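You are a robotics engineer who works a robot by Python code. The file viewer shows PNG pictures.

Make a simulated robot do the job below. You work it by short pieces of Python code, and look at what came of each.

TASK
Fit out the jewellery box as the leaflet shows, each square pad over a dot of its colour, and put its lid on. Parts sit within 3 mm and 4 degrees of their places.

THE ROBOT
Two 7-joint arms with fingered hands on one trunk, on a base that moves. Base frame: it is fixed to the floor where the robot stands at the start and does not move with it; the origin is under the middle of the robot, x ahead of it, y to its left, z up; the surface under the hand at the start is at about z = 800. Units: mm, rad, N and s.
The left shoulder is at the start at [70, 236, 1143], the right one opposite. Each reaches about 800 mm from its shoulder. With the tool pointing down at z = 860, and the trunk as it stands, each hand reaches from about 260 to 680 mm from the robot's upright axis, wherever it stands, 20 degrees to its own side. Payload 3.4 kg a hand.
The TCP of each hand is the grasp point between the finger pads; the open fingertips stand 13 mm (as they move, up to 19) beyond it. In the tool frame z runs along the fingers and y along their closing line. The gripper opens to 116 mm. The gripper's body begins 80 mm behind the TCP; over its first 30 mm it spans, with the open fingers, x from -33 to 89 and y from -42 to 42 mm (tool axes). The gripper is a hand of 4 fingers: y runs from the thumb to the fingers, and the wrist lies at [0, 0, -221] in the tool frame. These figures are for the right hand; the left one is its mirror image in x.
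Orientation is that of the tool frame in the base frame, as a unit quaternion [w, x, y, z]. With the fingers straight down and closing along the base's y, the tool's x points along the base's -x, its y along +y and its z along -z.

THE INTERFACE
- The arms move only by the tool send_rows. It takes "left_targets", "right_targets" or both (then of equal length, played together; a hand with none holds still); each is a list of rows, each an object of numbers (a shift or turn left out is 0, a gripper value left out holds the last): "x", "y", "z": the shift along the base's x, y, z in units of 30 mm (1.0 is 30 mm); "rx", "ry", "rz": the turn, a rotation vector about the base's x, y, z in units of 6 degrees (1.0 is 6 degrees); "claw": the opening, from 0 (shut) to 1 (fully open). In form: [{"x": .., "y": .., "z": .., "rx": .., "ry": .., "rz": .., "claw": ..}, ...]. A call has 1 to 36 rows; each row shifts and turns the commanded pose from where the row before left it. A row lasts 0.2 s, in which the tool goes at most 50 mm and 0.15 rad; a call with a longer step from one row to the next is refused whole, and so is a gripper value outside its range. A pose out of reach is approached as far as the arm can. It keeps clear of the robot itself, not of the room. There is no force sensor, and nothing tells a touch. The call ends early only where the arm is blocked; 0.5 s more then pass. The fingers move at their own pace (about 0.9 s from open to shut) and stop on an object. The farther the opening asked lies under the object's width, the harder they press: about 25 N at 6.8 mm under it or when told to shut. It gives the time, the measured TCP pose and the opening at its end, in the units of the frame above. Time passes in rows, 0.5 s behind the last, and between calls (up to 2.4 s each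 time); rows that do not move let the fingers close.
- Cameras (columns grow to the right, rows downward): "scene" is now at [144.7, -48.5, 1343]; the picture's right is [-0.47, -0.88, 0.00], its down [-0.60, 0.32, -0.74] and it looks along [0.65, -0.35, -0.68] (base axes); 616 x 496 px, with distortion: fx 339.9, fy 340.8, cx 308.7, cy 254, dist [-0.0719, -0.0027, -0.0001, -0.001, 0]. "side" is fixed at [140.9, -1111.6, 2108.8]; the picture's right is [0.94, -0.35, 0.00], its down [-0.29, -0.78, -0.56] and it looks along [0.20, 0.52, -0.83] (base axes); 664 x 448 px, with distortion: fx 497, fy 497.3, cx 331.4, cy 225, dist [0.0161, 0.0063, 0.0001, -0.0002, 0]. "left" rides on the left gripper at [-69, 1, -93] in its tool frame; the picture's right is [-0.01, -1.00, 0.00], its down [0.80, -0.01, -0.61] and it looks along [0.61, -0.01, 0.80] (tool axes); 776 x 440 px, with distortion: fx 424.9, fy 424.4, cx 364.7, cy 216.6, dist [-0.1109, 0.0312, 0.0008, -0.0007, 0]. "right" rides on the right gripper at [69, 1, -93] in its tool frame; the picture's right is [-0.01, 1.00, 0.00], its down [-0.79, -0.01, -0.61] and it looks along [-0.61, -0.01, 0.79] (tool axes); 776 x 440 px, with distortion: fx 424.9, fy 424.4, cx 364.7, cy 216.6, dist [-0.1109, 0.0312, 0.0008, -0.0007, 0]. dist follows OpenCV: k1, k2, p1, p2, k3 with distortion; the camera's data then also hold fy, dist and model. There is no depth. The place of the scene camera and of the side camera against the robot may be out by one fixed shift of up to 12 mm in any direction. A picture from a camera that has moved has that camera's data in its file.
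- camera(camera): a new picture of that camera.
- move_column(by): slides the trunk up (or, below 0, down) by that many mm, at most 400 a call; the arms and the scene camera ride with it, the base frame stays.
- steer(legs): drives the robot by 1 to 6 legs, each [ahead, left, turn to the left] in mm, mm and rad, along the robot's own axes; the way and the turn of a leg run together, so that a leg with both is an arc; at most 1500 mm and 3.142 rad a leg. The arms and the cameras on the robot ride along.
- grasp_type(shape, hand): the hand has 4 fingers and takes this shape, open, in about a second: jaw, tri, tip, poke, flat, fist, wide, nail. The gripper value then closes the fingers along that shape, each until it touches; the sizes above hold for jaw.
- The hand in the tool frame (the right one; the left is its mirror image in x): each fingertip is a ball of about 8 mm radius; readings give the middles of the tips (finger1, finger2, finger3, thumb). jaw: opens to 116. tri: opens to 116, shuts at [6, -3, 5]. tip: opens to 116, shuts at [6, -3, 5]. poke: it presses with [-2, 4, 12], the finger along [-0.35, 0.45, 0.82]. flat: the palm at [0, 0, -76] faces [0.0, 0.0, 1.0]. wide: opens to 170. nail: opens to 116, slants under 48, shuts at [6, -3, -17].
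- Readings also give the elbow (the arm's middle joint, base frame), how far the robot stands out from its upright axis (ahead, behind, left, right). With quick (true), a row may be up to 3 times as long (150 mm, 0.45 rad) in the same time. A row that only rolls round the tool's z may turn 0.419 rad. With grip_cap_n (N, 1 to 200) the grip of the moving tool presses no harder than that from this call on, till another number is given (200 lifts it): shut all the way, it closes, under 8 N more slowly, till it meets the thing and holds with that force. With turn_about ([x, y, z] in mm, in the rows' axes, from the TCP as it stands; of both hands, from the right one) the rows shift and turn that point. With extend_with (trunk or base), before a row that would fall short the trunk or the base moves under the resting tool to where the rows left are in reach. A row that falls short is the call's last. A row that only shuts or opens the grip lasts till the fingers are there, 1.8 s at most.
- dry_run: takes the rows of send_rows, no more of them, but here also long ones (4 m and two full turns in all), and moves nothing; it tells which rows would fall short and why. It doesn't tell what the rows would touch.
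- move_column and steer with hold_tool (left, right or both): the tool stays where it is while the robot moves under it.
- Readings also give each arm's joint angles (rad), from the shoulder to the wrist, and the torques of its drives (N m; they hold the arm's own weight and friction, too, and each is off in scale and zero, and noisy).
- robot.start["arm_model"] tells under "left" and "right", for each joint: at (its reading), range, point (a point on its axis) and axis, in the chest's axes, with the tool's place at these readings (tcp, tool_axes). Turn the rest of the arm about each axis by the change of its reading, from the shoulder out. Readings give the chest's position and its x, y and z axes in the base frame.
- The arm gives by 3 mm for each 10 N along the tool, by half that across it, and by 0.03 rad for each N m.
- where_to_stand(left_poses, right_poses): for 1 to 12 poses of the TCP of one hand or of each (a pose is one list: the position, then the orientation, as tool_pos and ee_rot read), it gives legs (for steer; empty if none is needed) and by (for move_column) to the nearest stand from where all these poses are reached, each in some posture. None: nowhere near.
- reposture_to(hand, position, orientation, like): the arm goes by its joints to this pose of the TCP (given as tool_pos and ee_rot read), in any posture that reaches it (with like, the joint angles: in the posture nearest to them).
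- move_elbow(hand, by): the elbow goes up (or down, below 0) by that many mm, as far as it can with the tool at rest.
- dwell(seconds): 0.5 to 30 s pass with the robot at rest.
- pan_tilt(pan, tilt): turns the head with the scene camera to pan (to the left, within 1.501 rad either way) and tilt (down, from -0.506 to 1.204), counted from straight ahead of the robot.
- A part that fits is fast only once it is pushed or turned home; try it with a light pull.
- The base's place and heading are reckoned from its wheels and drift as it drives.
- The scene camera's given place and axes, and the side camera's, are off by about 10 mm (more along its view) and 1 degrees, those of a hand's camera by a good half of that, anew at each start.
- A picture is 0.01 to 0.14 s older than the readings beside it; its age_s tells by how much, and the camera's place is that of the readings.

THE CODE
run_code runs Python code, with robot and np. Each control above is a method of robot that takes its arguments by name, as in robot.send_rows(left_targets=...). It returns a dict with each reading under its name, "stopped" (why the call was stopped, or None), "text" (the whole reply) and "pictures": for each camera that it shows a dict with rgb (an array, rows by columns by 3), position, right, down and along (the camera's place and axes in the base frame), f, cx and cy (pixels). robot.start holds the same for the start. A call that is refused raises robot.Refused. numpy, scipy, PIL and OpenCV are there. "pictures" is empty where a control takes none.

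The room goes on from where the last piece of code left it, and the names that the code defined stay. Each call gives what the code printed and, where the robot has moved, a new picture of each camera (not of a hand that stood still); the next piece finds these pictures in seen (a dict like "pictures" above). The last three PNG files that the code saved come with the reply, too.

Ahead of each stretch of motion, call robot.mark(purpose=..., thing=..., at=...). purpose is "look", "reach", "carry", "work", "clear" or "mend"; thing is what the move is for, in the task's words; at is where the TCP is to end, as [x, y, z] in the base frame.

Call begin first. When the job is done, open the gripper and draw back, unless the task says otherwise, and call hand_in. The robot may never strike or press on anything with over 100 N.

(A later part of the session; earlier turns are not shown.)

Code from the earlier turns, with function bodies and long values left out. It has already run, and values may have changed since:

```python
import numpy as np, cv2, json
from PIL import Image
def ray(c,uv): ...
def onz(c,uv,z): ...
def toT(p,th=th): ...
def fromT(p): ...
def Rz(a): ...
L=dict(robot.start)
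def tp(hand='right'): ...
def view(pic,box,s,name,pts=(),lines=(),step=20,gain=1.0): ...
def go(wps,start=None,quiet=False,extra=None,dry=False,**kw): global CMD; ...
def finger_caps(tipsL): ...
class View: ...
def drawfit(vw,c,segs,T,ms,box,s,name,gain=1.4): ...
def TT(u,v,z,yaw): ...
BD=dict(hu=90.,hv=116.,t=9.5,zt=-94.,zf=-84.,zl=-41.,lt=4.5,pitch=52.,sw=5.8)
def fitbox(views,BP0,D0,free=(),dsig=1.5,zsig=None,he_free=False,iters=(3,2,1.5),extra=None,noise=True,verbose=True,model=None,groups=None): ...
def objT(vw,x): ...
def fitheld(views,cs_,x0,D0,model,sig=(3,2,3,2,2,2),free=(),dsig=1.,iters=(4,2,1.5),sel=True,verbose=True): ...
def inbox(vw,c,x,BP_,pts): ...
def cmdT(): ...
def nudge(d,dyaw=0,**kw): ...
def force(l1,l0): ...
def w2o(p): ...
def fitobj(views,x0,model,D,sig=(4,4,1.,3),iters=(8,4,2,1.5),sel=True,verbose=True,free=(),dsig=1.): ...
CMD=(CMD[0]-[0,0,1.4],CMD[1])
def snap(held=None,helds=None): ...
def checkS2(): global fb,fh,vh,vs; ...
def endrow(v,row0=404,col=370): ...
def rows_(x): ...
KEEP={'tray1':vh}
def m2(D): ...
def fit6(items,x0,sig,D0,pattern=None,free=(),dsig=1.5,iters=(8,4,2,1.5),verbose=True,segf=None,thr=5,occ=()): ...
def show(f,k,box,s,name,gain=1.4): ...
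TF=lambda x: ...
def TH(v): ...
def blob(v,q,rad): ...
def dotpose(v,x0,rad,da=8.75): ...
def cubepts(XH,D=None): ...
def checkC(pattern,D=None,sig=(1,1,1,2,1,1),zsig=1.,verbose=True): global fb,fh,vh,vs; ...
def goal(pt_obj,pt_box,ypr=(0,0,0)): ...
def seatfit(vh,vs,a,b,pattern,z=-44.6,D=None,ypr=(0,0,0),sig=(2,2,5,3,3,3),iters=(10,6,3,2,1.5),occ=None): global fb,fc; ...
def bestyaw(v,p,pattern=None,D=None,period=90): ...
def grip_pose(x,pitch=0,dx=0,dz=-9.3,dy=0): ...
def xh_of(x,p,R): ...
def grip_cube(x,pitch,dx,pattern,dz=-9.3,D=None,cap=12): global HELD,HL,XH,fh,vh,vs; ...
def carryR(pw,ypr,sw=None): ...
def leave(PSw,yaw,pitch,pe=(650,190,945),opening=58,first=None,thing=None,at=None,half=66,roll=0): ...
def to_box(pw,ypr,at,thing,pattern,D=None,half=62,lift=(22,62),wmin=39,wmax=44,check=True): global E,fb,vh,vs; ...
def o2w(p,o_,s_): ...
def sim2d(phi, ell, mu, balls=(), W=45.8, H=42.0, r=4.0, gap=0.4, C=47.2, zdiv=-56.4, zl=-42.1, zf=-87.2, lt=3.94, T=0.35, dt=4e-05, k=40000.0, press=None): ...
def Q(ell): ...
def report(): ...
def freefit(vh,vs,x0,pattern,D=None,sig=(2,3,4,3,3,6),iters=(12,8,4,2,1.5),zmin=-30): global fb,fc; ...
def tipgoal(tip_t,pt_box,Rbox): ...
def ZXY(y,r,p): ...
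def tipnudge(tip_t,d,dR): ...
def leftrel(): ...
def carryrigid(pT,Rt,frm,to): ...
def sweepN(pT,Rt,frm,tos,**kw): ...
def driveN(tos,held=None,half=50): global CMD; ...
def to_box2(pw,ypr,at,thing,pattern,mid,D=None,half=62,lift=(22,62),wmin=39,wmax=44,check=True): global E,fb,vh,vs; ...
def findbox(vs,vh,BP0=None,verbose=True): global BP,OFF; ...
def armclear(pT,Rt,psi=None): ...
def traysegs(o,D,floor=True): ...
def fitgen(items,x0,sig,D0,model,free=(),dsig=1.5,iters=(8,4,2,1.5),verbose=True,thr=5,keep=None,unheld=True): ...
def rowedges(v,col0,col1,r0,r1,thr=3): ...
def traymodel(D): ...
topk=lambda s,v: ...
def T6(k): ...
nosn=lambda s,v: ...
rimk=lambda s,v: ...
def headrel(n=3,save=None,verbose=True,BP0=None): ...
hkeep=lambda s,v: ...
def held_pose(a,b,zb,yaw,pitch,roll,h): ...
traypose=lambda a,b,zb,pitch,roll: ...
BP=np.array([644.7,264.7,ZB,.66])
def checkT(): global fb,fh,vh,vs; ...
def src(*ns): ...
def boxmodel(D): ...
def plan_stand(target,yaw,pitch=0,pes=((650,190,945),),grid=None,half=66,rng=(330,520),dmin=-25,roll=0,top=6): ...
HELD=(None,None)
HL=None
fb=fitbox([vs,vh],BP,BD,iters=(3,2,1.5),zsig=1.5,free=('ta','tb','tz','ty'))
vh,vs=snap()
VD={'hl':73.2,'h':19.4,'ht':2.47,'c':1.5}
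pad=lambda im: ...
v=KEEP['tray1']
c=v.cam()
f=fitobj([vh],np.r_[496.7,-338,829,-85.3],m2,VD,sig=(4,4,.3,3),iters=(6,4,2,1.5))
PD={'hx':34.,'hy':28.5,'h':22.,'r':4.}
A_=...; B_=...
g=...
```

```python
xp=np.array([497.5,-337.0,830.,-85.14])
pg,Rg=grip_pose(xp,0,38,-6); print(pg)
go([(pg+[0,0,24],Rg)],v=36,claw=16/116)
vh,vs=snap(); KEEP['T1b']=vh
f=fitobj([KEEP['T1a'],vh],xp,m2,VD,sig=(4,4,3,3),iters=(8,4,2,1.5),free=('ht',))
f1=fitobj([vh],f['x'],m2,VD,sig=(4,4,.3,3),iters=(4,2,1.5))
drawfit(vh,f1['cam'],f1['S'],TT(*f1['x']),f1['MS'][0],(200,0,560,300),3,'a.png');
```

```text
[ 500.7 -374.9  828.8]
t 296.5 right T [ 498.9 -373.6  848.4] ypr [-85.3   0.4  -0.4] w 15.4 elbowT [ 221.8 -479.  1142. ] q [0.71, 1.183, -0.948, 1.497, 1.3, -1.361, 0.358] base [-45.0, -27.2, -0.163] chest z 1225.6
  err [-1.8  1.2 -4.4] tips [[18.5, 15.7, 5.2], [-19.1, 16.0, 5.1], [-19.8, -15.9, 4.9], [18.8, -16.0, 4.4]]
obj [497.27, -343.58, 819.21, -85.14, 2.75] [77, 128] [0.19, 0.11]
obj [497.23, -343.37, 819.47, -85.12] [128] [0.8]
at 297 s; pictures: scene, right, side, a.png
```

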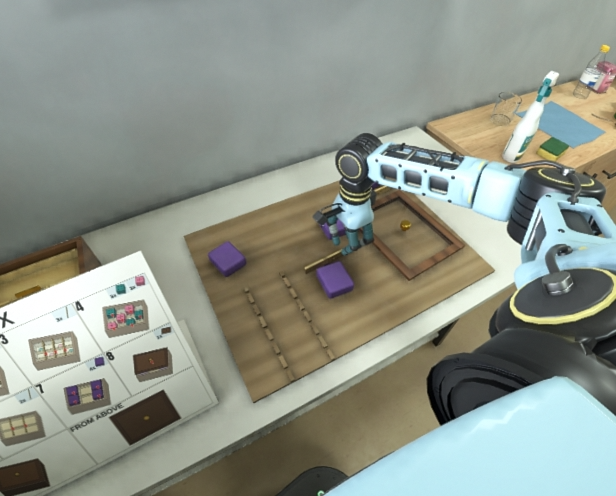

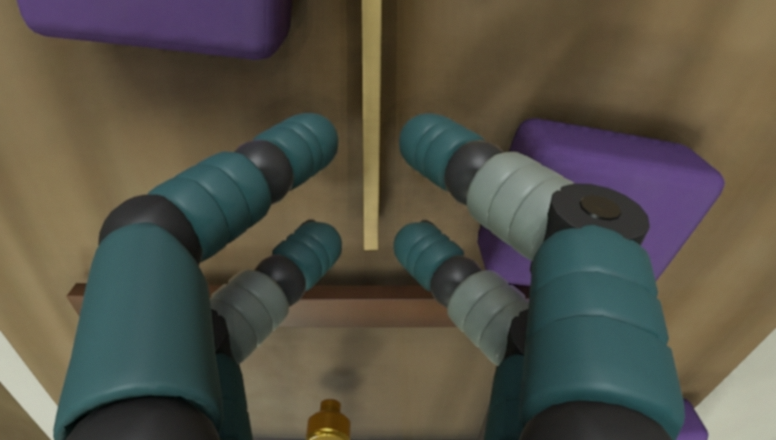

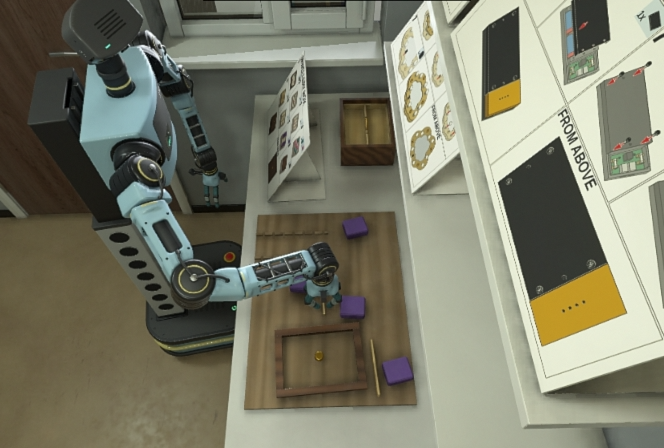

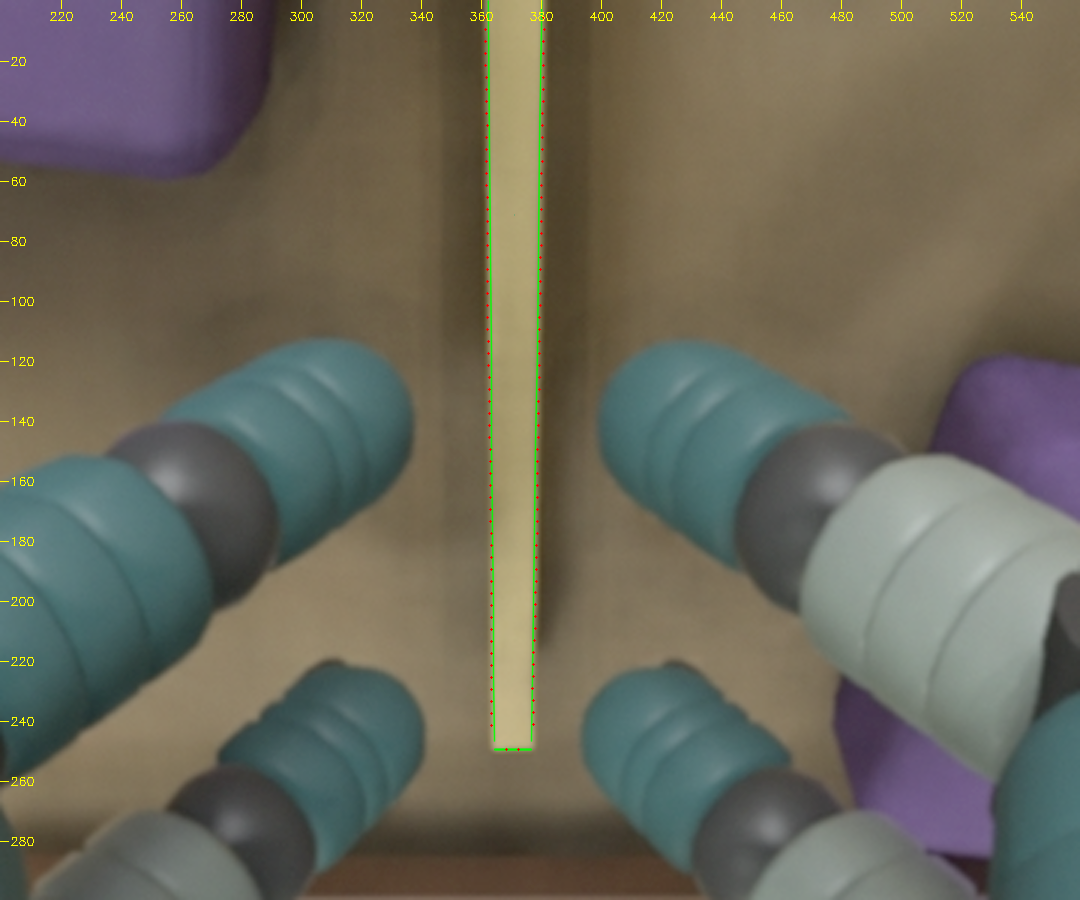

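```python
def snap(held=None,helds=None):
    h=robot.camera(camera='right')['pictures']['right']; s=robot.camera(camera='scene')['pictures']['scene']
    ll=dict(L)
    if CMD is not None and np.linalg.norm(tp()[0]-CMD[0]+[0,0,2.7])<4.: ll['right_tool_pos']=list(CMD[0])
    else: print('reading used')
    return View(h,ll,held=held),View(s,ll,'scene',held=helds)
vh,vs=snap(); KEEP['T1b']=vh
f1=fitobj([vh],xp,m2,VD,sig=(4,4,5,3),iters=(4,2,1.5))
f2=fitobj([KEEP['T1a'],vh],xp,m2,VD,sig=(4,4,5,3),iters=(4,2,1.5))
for z in (826,828,830,832): fitobj([vh],np.r_[xp[:2],z,xp[3]],m2,VD,sig=(4,4,.01,3),iters=(8,4,2,1.5),free=('ht',))
va=KEEP['T1a']
g=fit6([(va,va.cam(),TF),(vh,vh.cam(),TF)],np.r_[438,-311,833,-3.4],[5,5,4,8],{'hx':35.5,'hy':30.,'h':24.,'r':4.},free=('hx','hy','h','r'),dsig=3,iters=(10,6,3,2,1.5))
A_=drawfit(va,va.cam(),g['S'][0],TF(g['x']),g['MS'][0],(140,0,340,160),4,None); B_=drawfit(vh,vh.cam(),g['S'][1],TF(g['x']),g['MS'][1],(0,0,320,80),4,None)
Image.fromarray(np.vstack([np.pad(A_,((0,0),(0,480),(0,0))),B_])).save('a.png')
```

```text
obj [498.34, -336.93, 835.82, -85.1] [124] [0.08]
obj [498.32, -336.93, 838.67, -85.08] [82, 124] [0.17, 0.15]
obj [498.36, -336.93, 826.0, -85.09, 2.69] [114] [0.07]
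obj [498.71, -341.0, 828.0, -85.1, 2.64] [128] [0.08]
obj [498.55, -339.26, 830.0, -85.1, 2.6] [128] [0.08]
obj [498.4, -337.51, 832.0, -85.1, 2.56] [128] [0.08]
fit [437.47, -309.46, 836.29, -3.47] {'hx': np.float64(33.23), 'hy': np.float64(29.34), 'h': np.float64(25.06), 'r': np.float64(3.0)} [77, 53] [0.08, 0.07]
at 297 s; pictures: a.png
```

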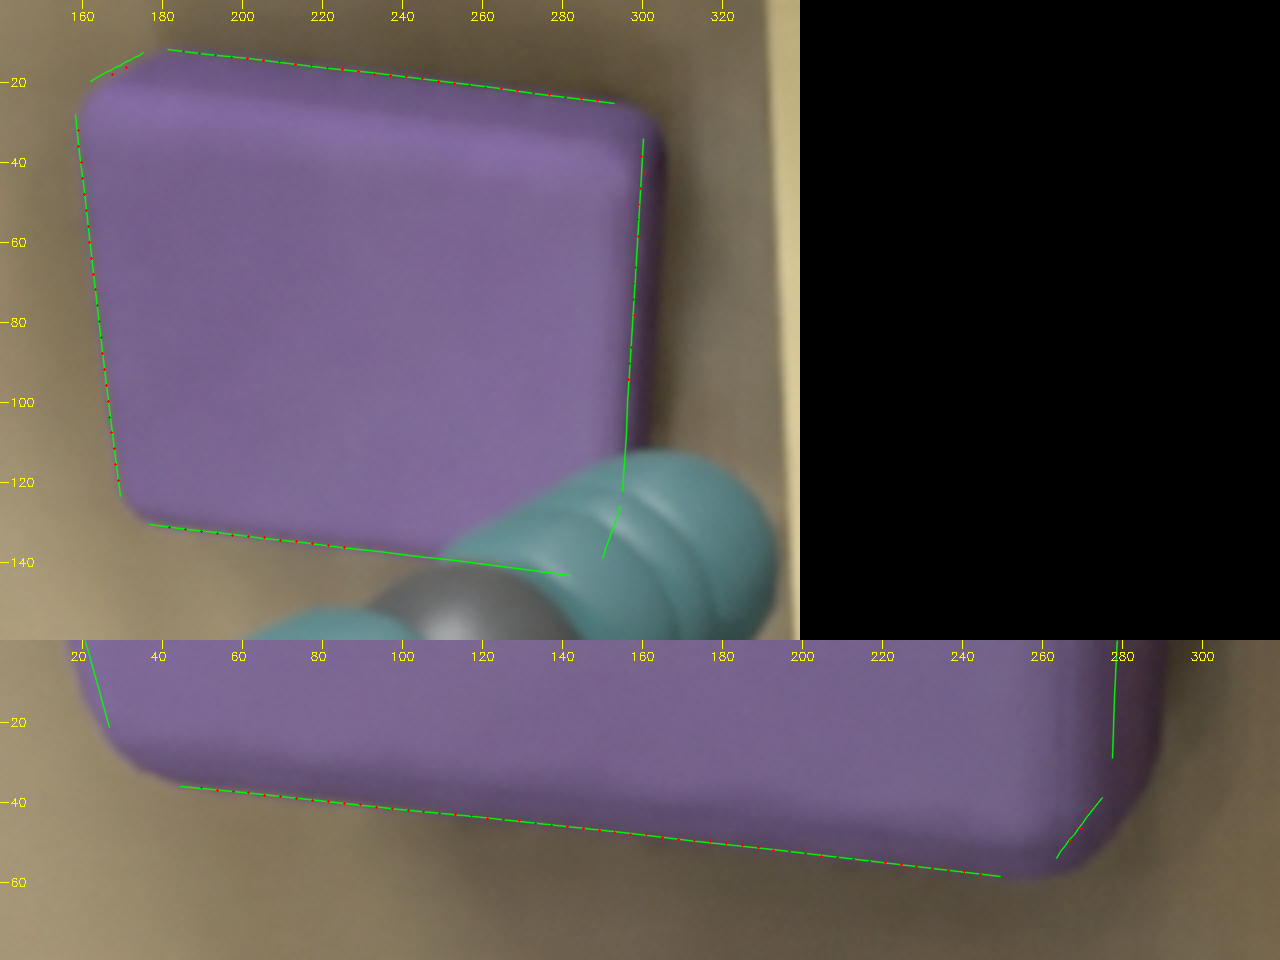

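```python
xp=np.array([498.45,-338.4,831.,-85.1])
pg,Rg=grip_pose(xp,0,38,-6.3); print(pg)
go([(pg,Rg)],v=16,extra=[{'claw':0.},{'claw':0.},{'x':0.}])
vh,vs=snap(); KEEP['T1c']=vh
XH0=xh_of(xp,pg,Rg); print(XH0)
fh=fitheld([vh],[vh.cam()],XH0,VD,m2,sig=(3,2,2,2,.3,.3))
drawfit(vh,vh.cam(),fh['S'][0],objT(vh,fh['x']),fh['MS'][0],(250,0,490,320),3,'a.png');
```

```text
[ 501.7 -376.3  829.5]
t 298.8 right T [ 501.1 -375.5  827. ] ypr [-85.3   0.4  -0.4] w 1.7 elbowT [ 224.  -472.3 1134.9] q [0.688, 1.148, -0.96, 1.445, 1.279, -1.319, 0.34] base [-45.0, -27.2, -0.163] chest z 1225.6
  err [-0.6  0.8 -2.5] tips [[18.9, 8.1, 4.0], [-18.4, 8.0, 4.1], [-19.1, -6.3, 4.1], [19.4, -5.8, 3.0]]
[38.  -0.  -1.5 -0.   0.   0. ]
held [42.28, 1.32, -5.65, -0.77, 0.02, -0.0] {} [125] [0.14]
at 299 s; pictures: scene, right, side, a.png
```

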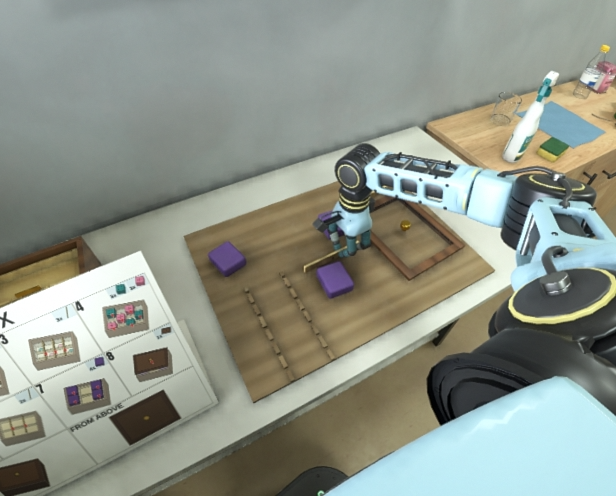

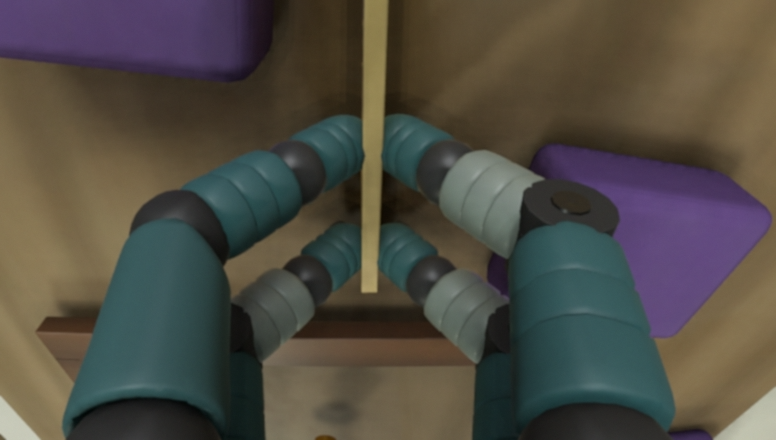

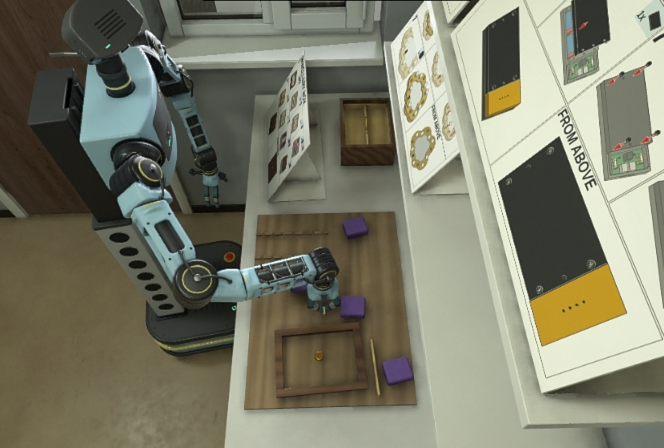

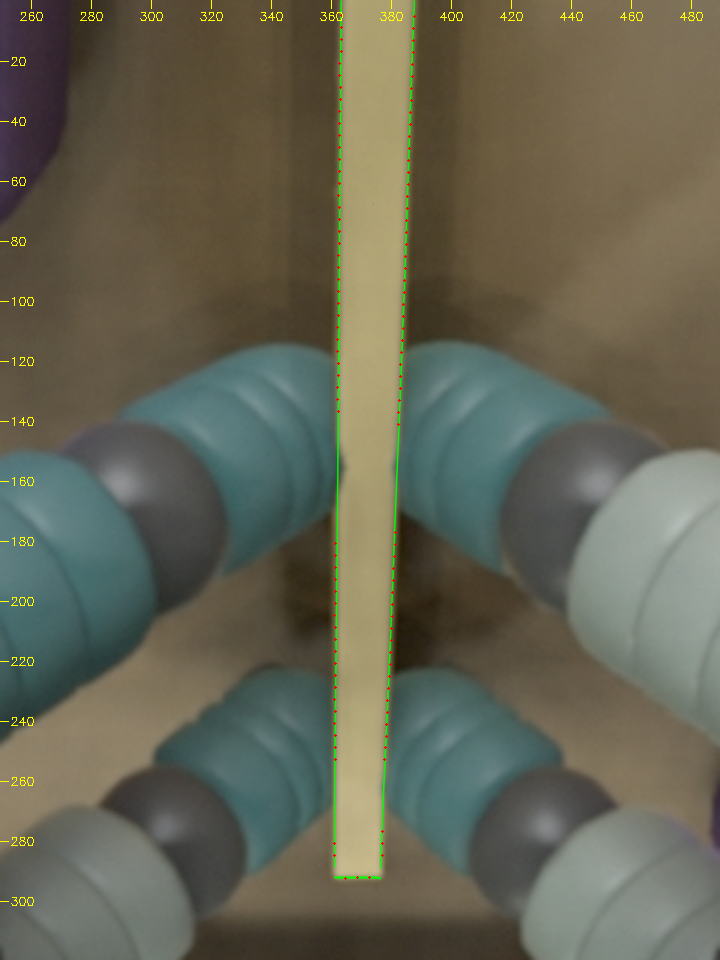

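```python
c=vh.cam()
view(vh.pic,(350,135,395,285),7,'a.png',step=10,gain=1.3)
def tool_ray(v,uv):
    c=v.cam(); o=(c['position']-v.p)@v.R; d=ray(c,uv)@v.R; return o,d
for col0,col1,r0,r1 in[(363,365,140,175),(380,382,140,175),(361,363,245,280),(376,378,245,280)]:
    pr=vh.im[r0:r1,col0:col1].sum(2).mean(1); w=np.clip(np.percentile(pr,80)-pr,0,None); w[w<w.max()*.4]=0; row=(w*np.arange(r0,r1)).sum()/w.sum()
    o,d=tool_ray(vh,[(col0+col1-1)/2,row]); x=19.15 if r0<200 else -18.75
    print(round(row,1),round(w.max()),(o+d*(x-o[0])/d[0]).round(2))
o,d=tool_ray(vh,[369,292.2])
for z in(-1,-2,-3): print((o+d*(z-o[2])/d[2]).round(2))
```

```text
156.3 155 [[  19.1  -52.9 -151.5]]
164.2 77 [[  19.1  -52.9 -151.5]]
250.9 47 [[ -18.8  -90.8 -189.4]]
262.4 37 [[ -18.8  -90.8 -189.4]]
Traceback (most recent call last):
  File "code190", line 10, in <module>
    for z in(-1,-2,-3): print((o+d*(z-o[2])/d[2]).round(2))
                                            ~^^^
IndexError: index 2 is out of bounds for axis 0 with size 1
at 299 s; pictures: a.png
```

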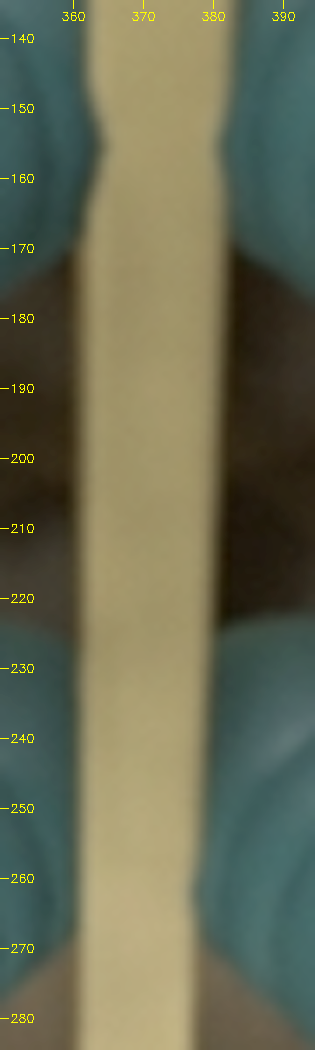

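```python
def tool_ray(v,uv):
    c=v.cam(); o=(c['position']-v.p)@v.R; d=np.ravel(ray(c,np.array(uv,float)))@v.R; return o,d
for uv,x in[((364.5,155.7),18.9),((380.5,155.3),19.4),((376.6,262.2),-19.1)]:
    o,d=tool_ray(vh,uv); print((o+d*(x-o[0])/d[0]).round(2))
o,d=tool_ray(vh,[369,292.2])
for z in(-1,-2,-3): print((o+d*(z-o[2])/d[2]).round(2))
print(HELD,HL); print(KEEP['s1grip'].held, KEEP['traygrip'].held)
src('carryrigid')
```

```text
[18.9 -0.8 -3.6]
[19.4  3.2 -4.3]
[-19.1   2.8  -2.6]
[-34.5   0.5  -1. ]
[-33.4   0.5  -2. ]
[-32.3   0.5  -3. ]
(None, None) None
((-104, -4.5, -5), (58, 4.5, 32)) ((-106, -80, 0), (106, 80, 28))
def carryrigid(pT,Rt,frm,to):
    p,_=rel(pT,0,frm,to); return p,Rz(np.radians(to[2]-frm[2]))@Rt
at 299 s; pictures: none, as the robot has not moved
```

```python
VD.update(ht=2.54,h=20.5,c=1.7,hl=73.1)
fh=fitheld([vh],[vh.cam()],[39.2,1.3,-3,-.77,0,0],VD,m2,sig=(3,2,.3,2,.3,.3)); XH=fh['x'].copy(); XH[5]=0
HELD=(((-36,-4.5,-5),(114,4.5,20)),((-36,-4.5,-5),(114,4.5,20))); HL=[(x,0,z) for x in(-35,0,40,80,113) for z in(-3,18)]
pw=np.array([688,272,948.])
to_box(pw,(0,0,0),[691.5,279,883],'tray divider',None,half=48,lift=(20,58),wmin=0.5,wmax=4,check=False)
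drawfit(vh,fb['cams'][1],fb['S'],TT(*fb['BP']),fb['MS'][1],(0,0,776,440),2,'a.png');
```

```text
held [39.32, 1.34, -3.12, -0.77, -0.03, -0.0] {} [114] [0.13]
[ 608.6 -263.4  948. ] {'leaf': 85, 'wall': 73, 'shelf': 62, 'box': 28, 'lowshelf': 39, 'sill': 46} (530, -11)
t 301.3 right T [ 608.5 -262.3  944.5] ypr [-44.    0.6  -0.5] w 1.6 elbowT [ 322.4 -366.2 1151.3] q [1.168, 0.688, -0.998, 1.033, 1.154, -1.676, -0.367] base [-45.0, -27.2, -0.163] chest z 1226.0
  err [-0.1  1.1 -3.5] tips [[18.9, 8.1, 4.0], [-18.4, 8.0, 4.1], [-19.1, -6.3, 4.1], [19.4, -5.8, 3.0]]
sweep {'leaf': 49, 'wall': 73, 'shelf': 63, 'box': 28, 'lowshelf': 39, 'sill': 46}
t 303.8 right T [674.1 291.4 945.7] ypr [ 1.1  0.5 -0.4] w 1.6 elbowT [ 548.5   18.1 1152.6] q [1.166, 0.688, -0.997, 1.035, 1.152, -1.674, -0.365] base [59.6, -27.0, 0.632] chest z 1225.5
stand [65.3 -4.5 56.6]
  err [ 1.1 -6.3 -2.3]
[642.6, 257.2, 898.8, 0.5] [133, 200]; [628.9, 256.8, 899.0, 0.8] [126, 90]; [653.1, 257.2, 898.9, 0.6] [135, 99]; [642.6, 246.6, 898.8, 0.5] [124, 178]; [642.3, 267.1, 897.9, 0.5] [135, 293]; [628.9, 246.3, 898.9, 0.7] [80, 88]; [629.0, 267.0, 897.9, 0.5] [71, 174]; [653.1, 267.2, 897.8, 0.5] [129, 174]; [653.0, 246.6, 898.9, 0.5] [119, 94]; 
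box [642.3 267.1 897.9   0.5] [-4.4 12.6  1.2]
at 304 s; pictures: scene, right, left, side, a.png
```

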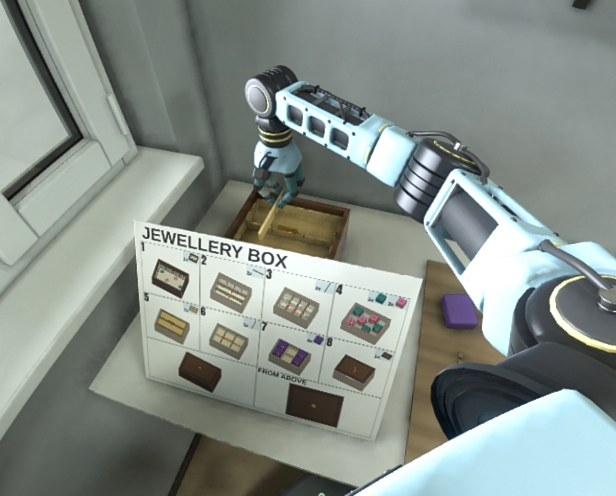

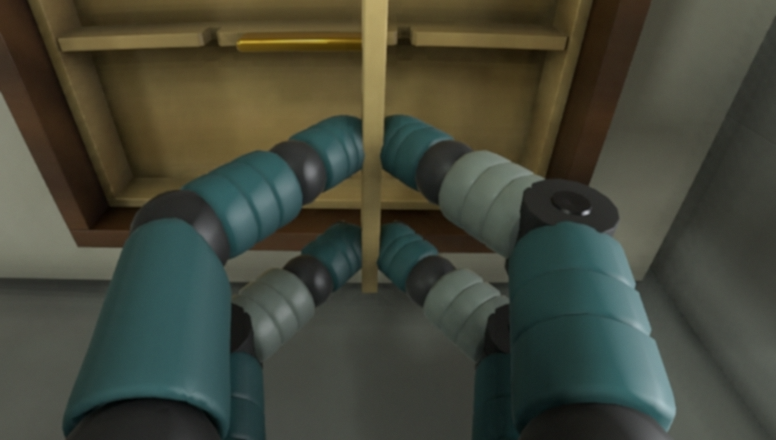

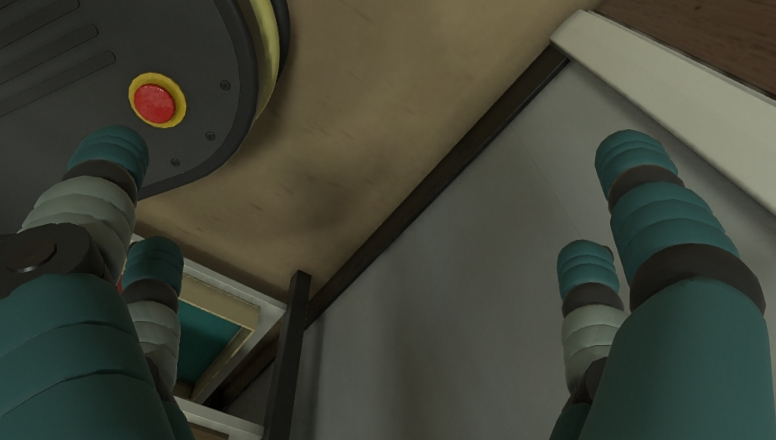

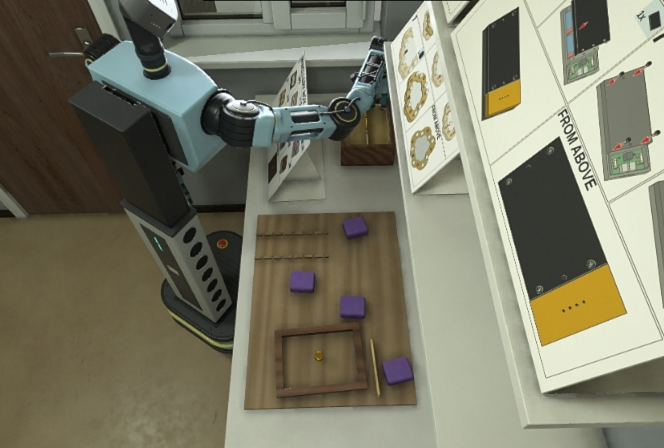

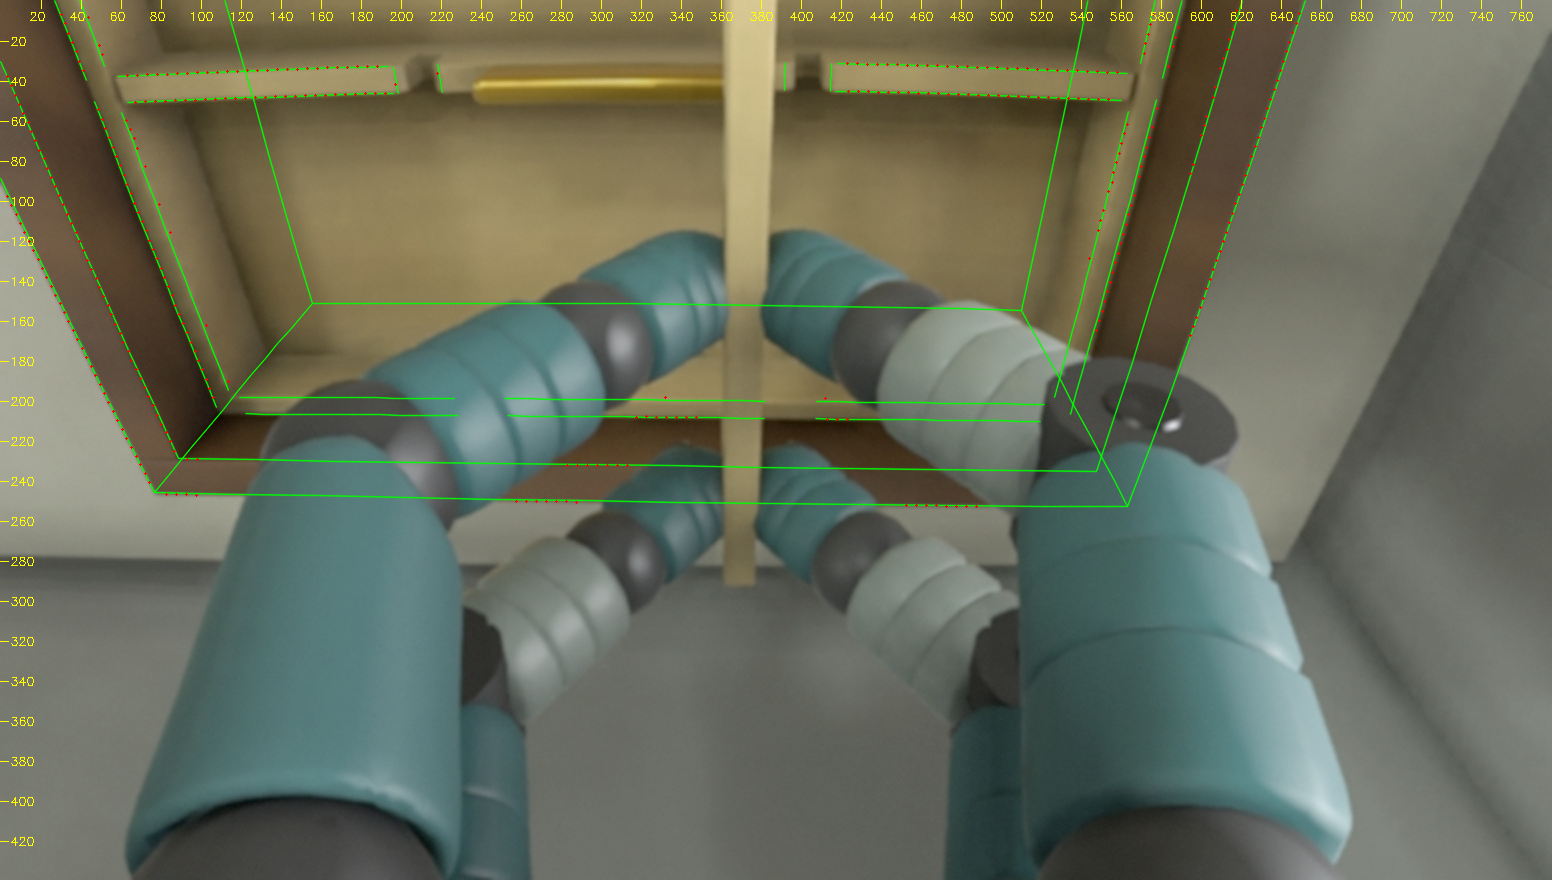

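```python
print(cmdT(),toT(tp()[0]),toT(vh.p))
VE=[(-73.1,0,-20.5),(0,0,-20.5),(73.1,0,-20.5),(0,0,0)]
def checkV(free=True):
    global fb,fh,vh,vs
    vh,vs=snap(*HELD); fb=fitbox([vs,vh],BP,BD,iters=(4,2,1.5),zsig=2.,free=('ta','tb','ty') if free else (),dsig=.7)
    fh=fitheld([vh],fb['cams'][1:],XH,VD,m2,sig=(1,2,.1,2,.2,.2))
    E_=inbox(vh,fb['cams'][1],fh['x'],fb['BP'],VE); D=fb['D']
    Et=(E_-[D['ta'],D['tb'],D['tz']])@Rz(np.radians(D['ty'])); print('in tray:',Et.round(2).tolist(),L['right_joint torques']); return Et
BP[2]=900.; Et=checkV()
def goalV(b,zb,da=0,yaw=0,pitch=0):
    D=fb['D']; pt=Rz(np.radians(D['ty']))@[da,b,zb]+[D['ta'],D['tb'],D['tz']]
    return goal((0,0,-20.5),pt,(D['ty']+yaw,pitch,0))
BP=fb['BP'].copy(); BD.update({k:float(fb['D'][k]) for k in('ta','tb','ty')})
p1,R1=goalV(36.92,6); print(p1,armclear(p1,R1))
go([(p1+[0,0,25],R1,30),(p1,R1,20)],blend=20)
Et=checkV()
```

```text
[674.1 291.4 948. ] [674.1 291.4 945.7] [674.1 291.4 948. ]
box [[642.75, 266.84, 900.29, 0.62]] {'ta': np.float64(0.01), 'tb': np.float64(0.36), 'ty': np.float64(0.11)} n [143, 359] mad [0.18, 0.18]
held [39.43, 1.34, -3.14, -0.68, -0.04, 0.0] {} [109] [0.29]
in tray: [[-80.99, 25.19, 48.72], [-7.89, 24.73, 48.18], [65.2, 24.28, 47.63], [-7.74, 24.9, 68.67]] [9.94, 1.42, 4.18, 1.83, -0.03, 0.04, -0.03]
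[681.7 303.7 906.1] (array([ 536.,   34., 1141.]), {'leaf': 35, 'wall': 95, 'shelf': 116})
t 305.0 right T [681.8 304.1 904.5] ypr [ 1.5 -0.1  0. ] w 1.6 elbowT [ 537.7   34.6 1139.3] q [1.143, 0.606, -1.014, 0.874, 1.114, -1.564, -0.44] base [59.6, -27.0, 0.632] chest z 1225.2
  err [ 0.   0.4 -1.6] tips [[18.9, 8.1, 4.0], [-19.3, 7.5, 3.8], [-19.1, -6.3, 4.1], [19.4, -5.8, 3.0]]
box [[642.32, 266.56, 900.06, 0.75]] {'ta': np.float64(-0.12), 'tb': np.float64(0.5), 'ty': np.float64(0.01)} n [136, 323] mad [0.2, 0.17]
held [39.19, 1.2, -3.15, -0.59, -0.05, 0.0] {} [111] [0.35]
in tray: [[-72.23, 36.64, 5.97], [0.87, 36.85, 6.14], [73.97, 37.06, 6.32], [0.82, 36.85, 26.64]] [9.6, 2.16, 3.62, 2.17, -0.05, 0.03, 0.03]
at 305 s; pictures: scene, right, side
```

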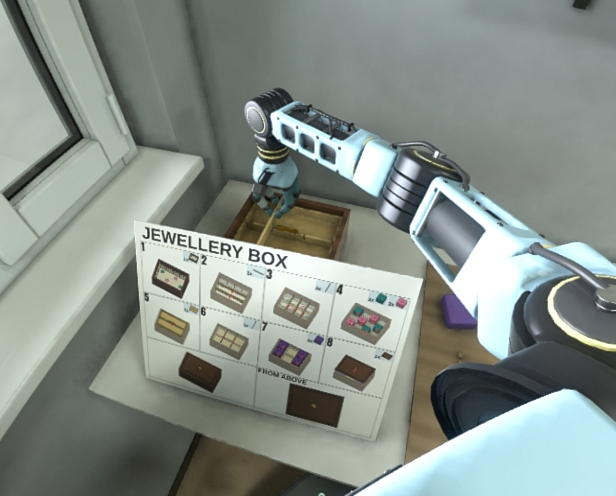

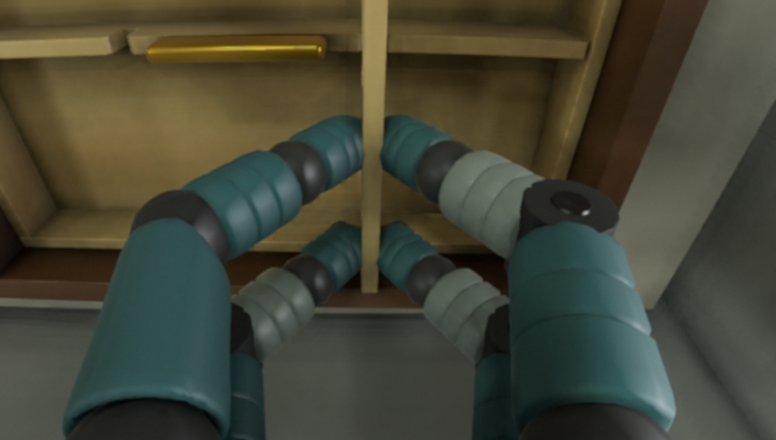

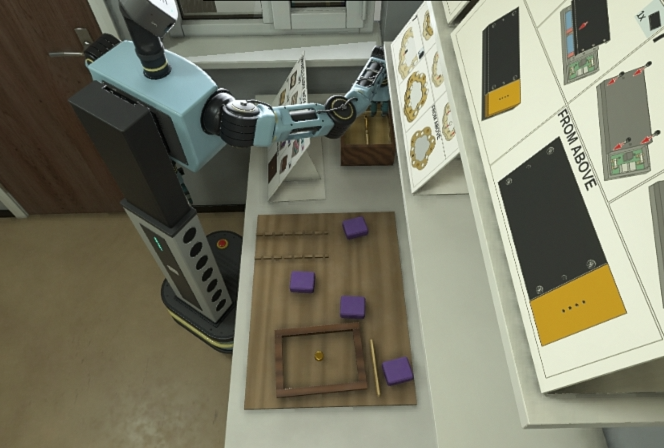

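```python
BP=fb['BP'].copy(); BD.update({k:float(fb['D'][k]) for k in('ta','tb','ty')})
p1,R1=goalV(36.92,2.5); p2,R2=goalV(36.92,-6); print(armclear(goalV(36.92,-20)[0],R2))
L0=dict(L)
go([(p1,R1,5),(p2,R2,4)],blend=2)
print(force(L,L0)); Et=checkV()
drawfit(vh,fb['cams'][1],fb['S'],TT(*fb['BP']),fb['MS'][1],(250,0,500,330),3,'a.png');
```

```text
(array([ 530.,   38., 1131.]), {'leaf': 25, 'wall': 95, 'shelf': 127})
t 306.2 right T [683.8 303.5 890.6] ypr [ 1.6 -0.1  0. ] w 1.5 elbowT [ 532.9   35.5 1134.3] q [1.127, 0.588, -1.016, 0.846, 1.105, -1.536, -0.449] base [59.6, -27.0, 0.632] chest z 1225.2
  err [ 2.9 -0.2 -3.3] tips [[18.9, 8.1, 4.0], [-19.3, 7.5, 3.8], [-19.1, -6.3, 4.1], [19.0, -6.8, 4.0]]
(array([-4.6, -6.8,  1.1]), [1.51, -1.08, -0.03])
box [[642.54, 265.81, 900.65, 0.85]] {'ta': np.float64(-0.31), 'tb': np.float64(0.4), 'ty': np.float64(0.0)} n [127, 326] mad [0.19, 0.18]
held [39.16, 0.91, -3.15, -0.45, -0.06, 0.0] {} [116] [0.21]
in tray: [[-72.98, 36.93, -6.93], [0.12, 37.31, -6.7], [73.22, 37.7, -6.48], [0.06, 37.3, 13.8]] [9.89, 1.28, 3.56, 1.93, 0.03, 0.01, 0.0]
at 306 s; pictures: scene, right, side, a.png
```

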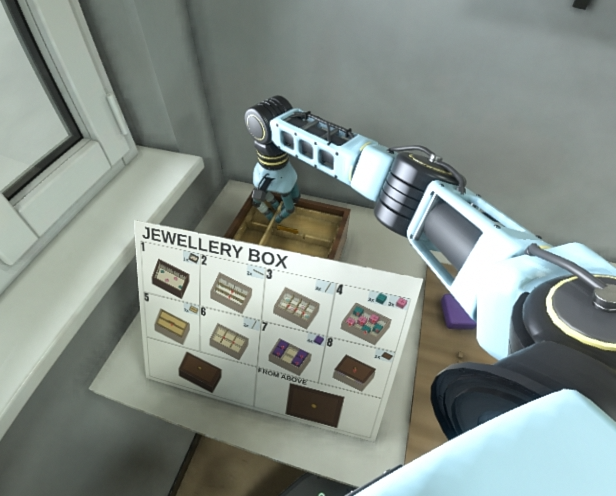

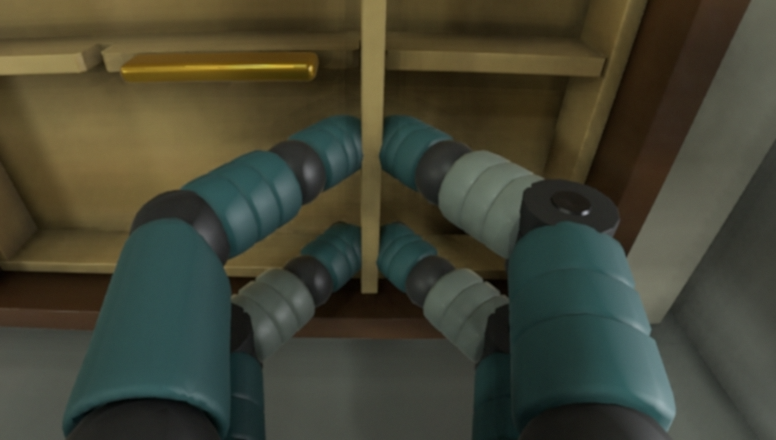

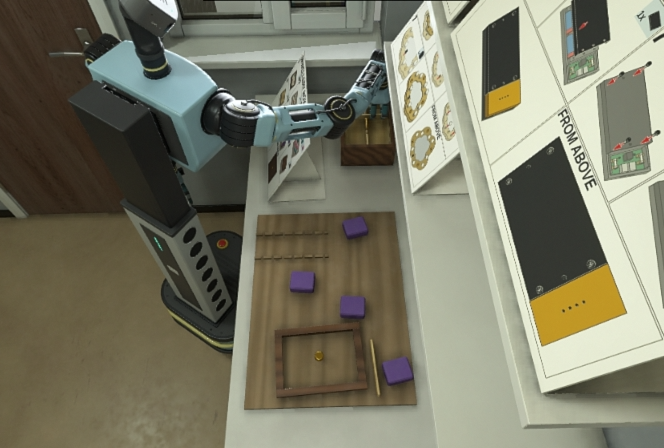

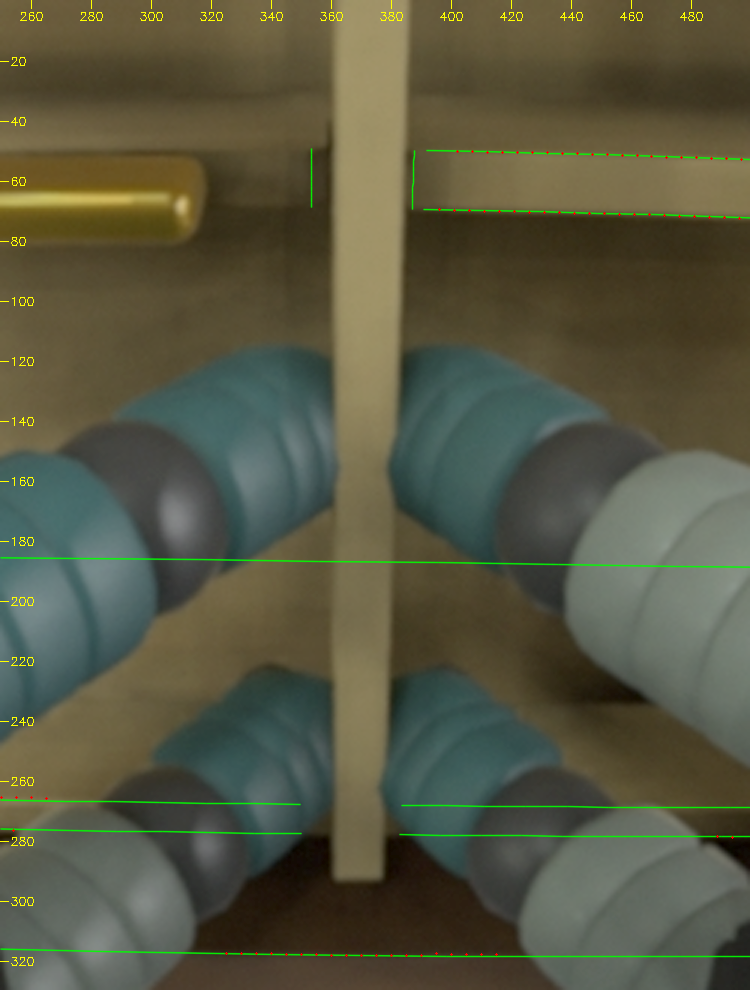

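```python
p1,R1=goalV(37.0,-10); p2,R2=goalV(37.0,-18.5)
L0=dict(L)
go([(p1,R1,4),(p2,R2,4)],blend=2)
print(np.array(L['right_joint torques'])-L0['right_joint torques']); Et=checkV(); print(endrow(vh,292,369))
drawfit(vh,fb['cams'][1],fb['S'],TT(*fb['BP']),fb['MS'][1],(250,0,500,330),3,'a.png');
```

```text
t 307.7 right T [682.4 303.4 879.5] ypr [ 1.1  0.5 -0.2] w 2.0 elbowT [ 531.4   38.5 1133.8] q [1.119, 0.565, -1.016, 0.796, 1.103, -1.515, -0.464] base [59.6, -27.0, 0.632] chest z 1225.2
  err [ 1.6  0.2 -2.5] tips [[18.9, 8.1, 4.0], [-19.3, 7.5, 3.8], [-19.1, -6.3, 4.1], [19.0, -6.8, 4.0]]
[-0.3  1.   0.   0.3 -0.   0.  -0. ]
box [[642.45, 266.02, 901.55, 0.77]] {'ta': np.float64(-0.68), 'tb': np.float64(0.38), 'ty': np.float64(0.08)} n [116, 357] mad [0.23, 0.18]
held [38.48, 0.9, -3.16, -0.45, -0.1, 0.0] {} [116] [0.25]
in tray: [[-72.09, 37.17, -18.51], [1.0, 36.87, -19.07], [74.1, 36.57, -19.64], [1.16, 36.97, 1.43]] [9.58, 2.28, 3.57, 2.21, 0.0, 0.03, -0.01]
None
at 308 s; pictures: scene, right, side, a.png
```

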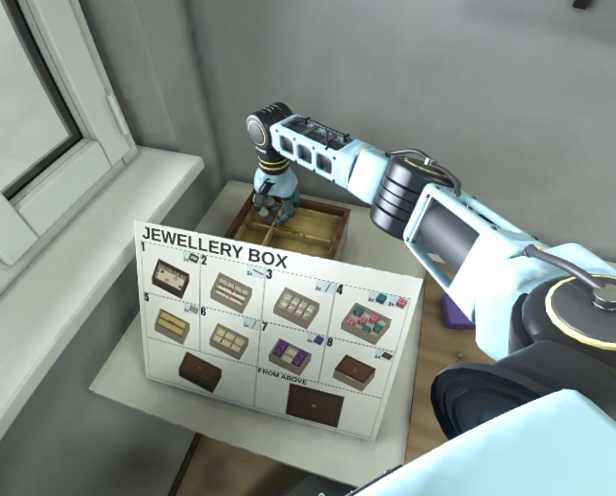

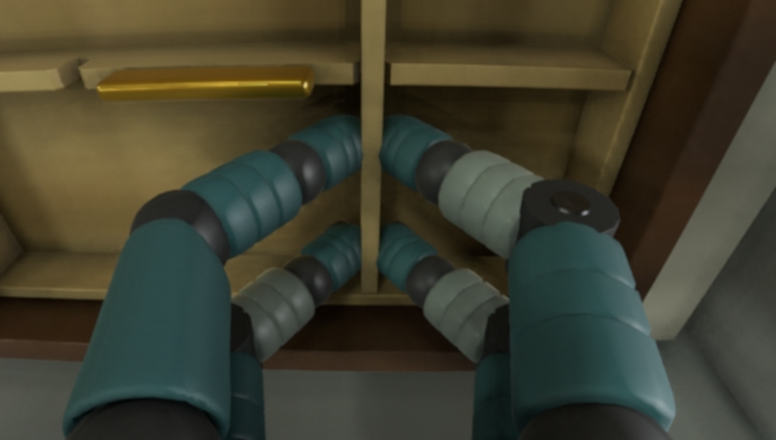

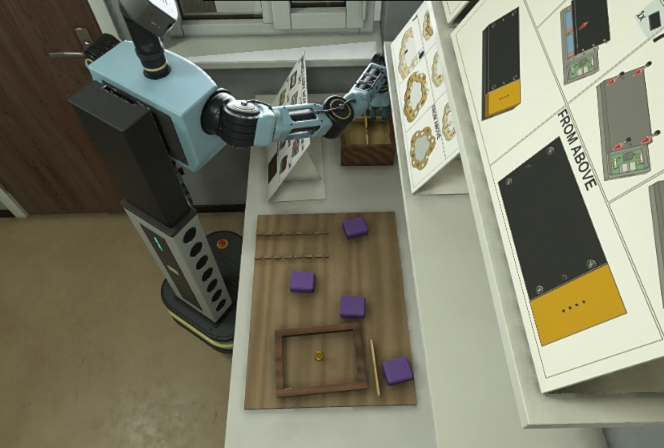

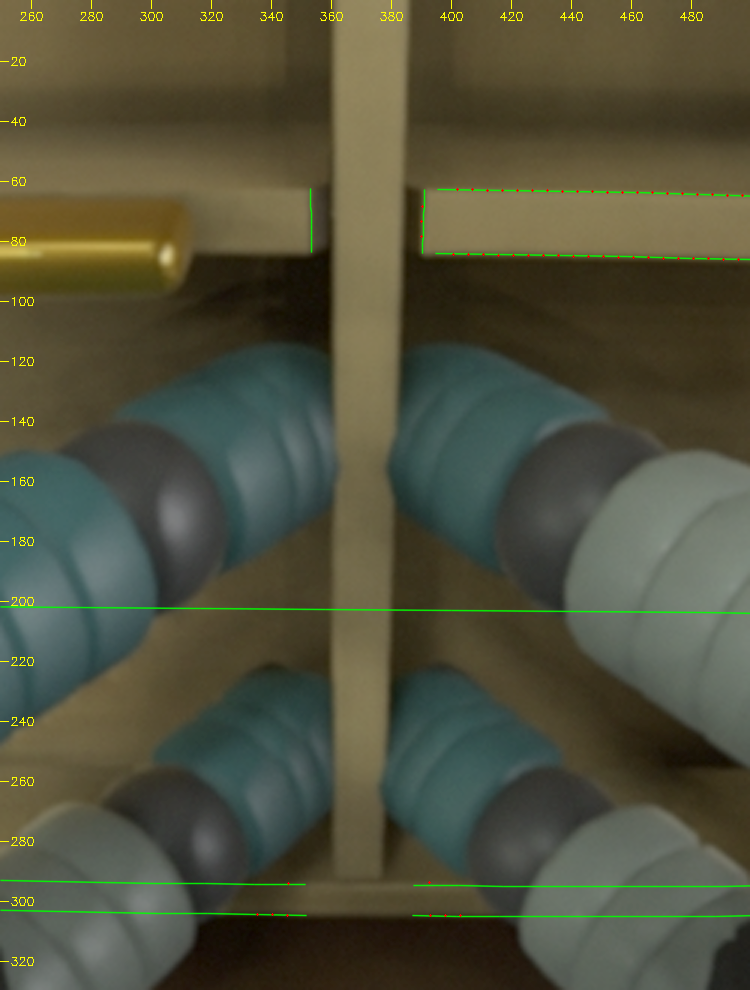

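```python
robot.mark(purpose='work',thing='tray divider',at=[float(q) for q in fromT(cmdT()+[0,0,-3])])
L0=dict(L); nudge([-0.2,0,-3.0],v=3)
print(np.array(L['right_joint torques'])-L0['right_joint torques']); Et=checkV(); print(rowedges(vh,364,374,280,312))
drawfit(vh,fb['cams'][1],fb['S'],TT(*fb['BP']),fb['MS'][1],(250,0,500,330),3,'a.png');
```

```text
t 308.6 right T [683.  303.6 876.7] ypr [ 1.1  0.5 -0.1] w 1.7 elbowT [ 531.3   40.  1130.7] q [1.115, 0.565, -1.016, 0.796, 1.101, -1.51, -0.464] base [59.6, -27.0, 0.632] chest z 1225.8
  err [ 2.4  0.4 -2.3] tips [[18.9, 8.1, 4.0], [-19.3, 7.5, 3.8], [-19.1, -6.3, 4.1], [19.0, -6.8, 4.0]]
[-0.9 -1.  -0.8 -0.9  0.  -0.1 -0. ]
box [[642.5, 265.97, 899.81, 0.71]] {'ta': np.float64(-0.74), 'tb': np.float64(0.24), 'ty': np.float64(0.12)} n [126, 365] mad [0.23, 0.21]
held [39.03, 0.84, -3.14, -0.49, -0.07, -0.0] {} [116] [0.15]
in tray: [[-72.82, 37.37, -19.95], [0.28, 37.05, -20.41], [73.38, 36.73, -20.87], [0.41, 37.08, 0.09]] [8.65, 1.27, 2.73, 1.3, 0.01, -0.12, -0.05]
[(np.float64(292.8), -31), (np.float64(296.5), 37), (np.float64(299.3), -20), (np.float64(307.4), -74)]
at 309 s; pictures: scene, side, a.png
```

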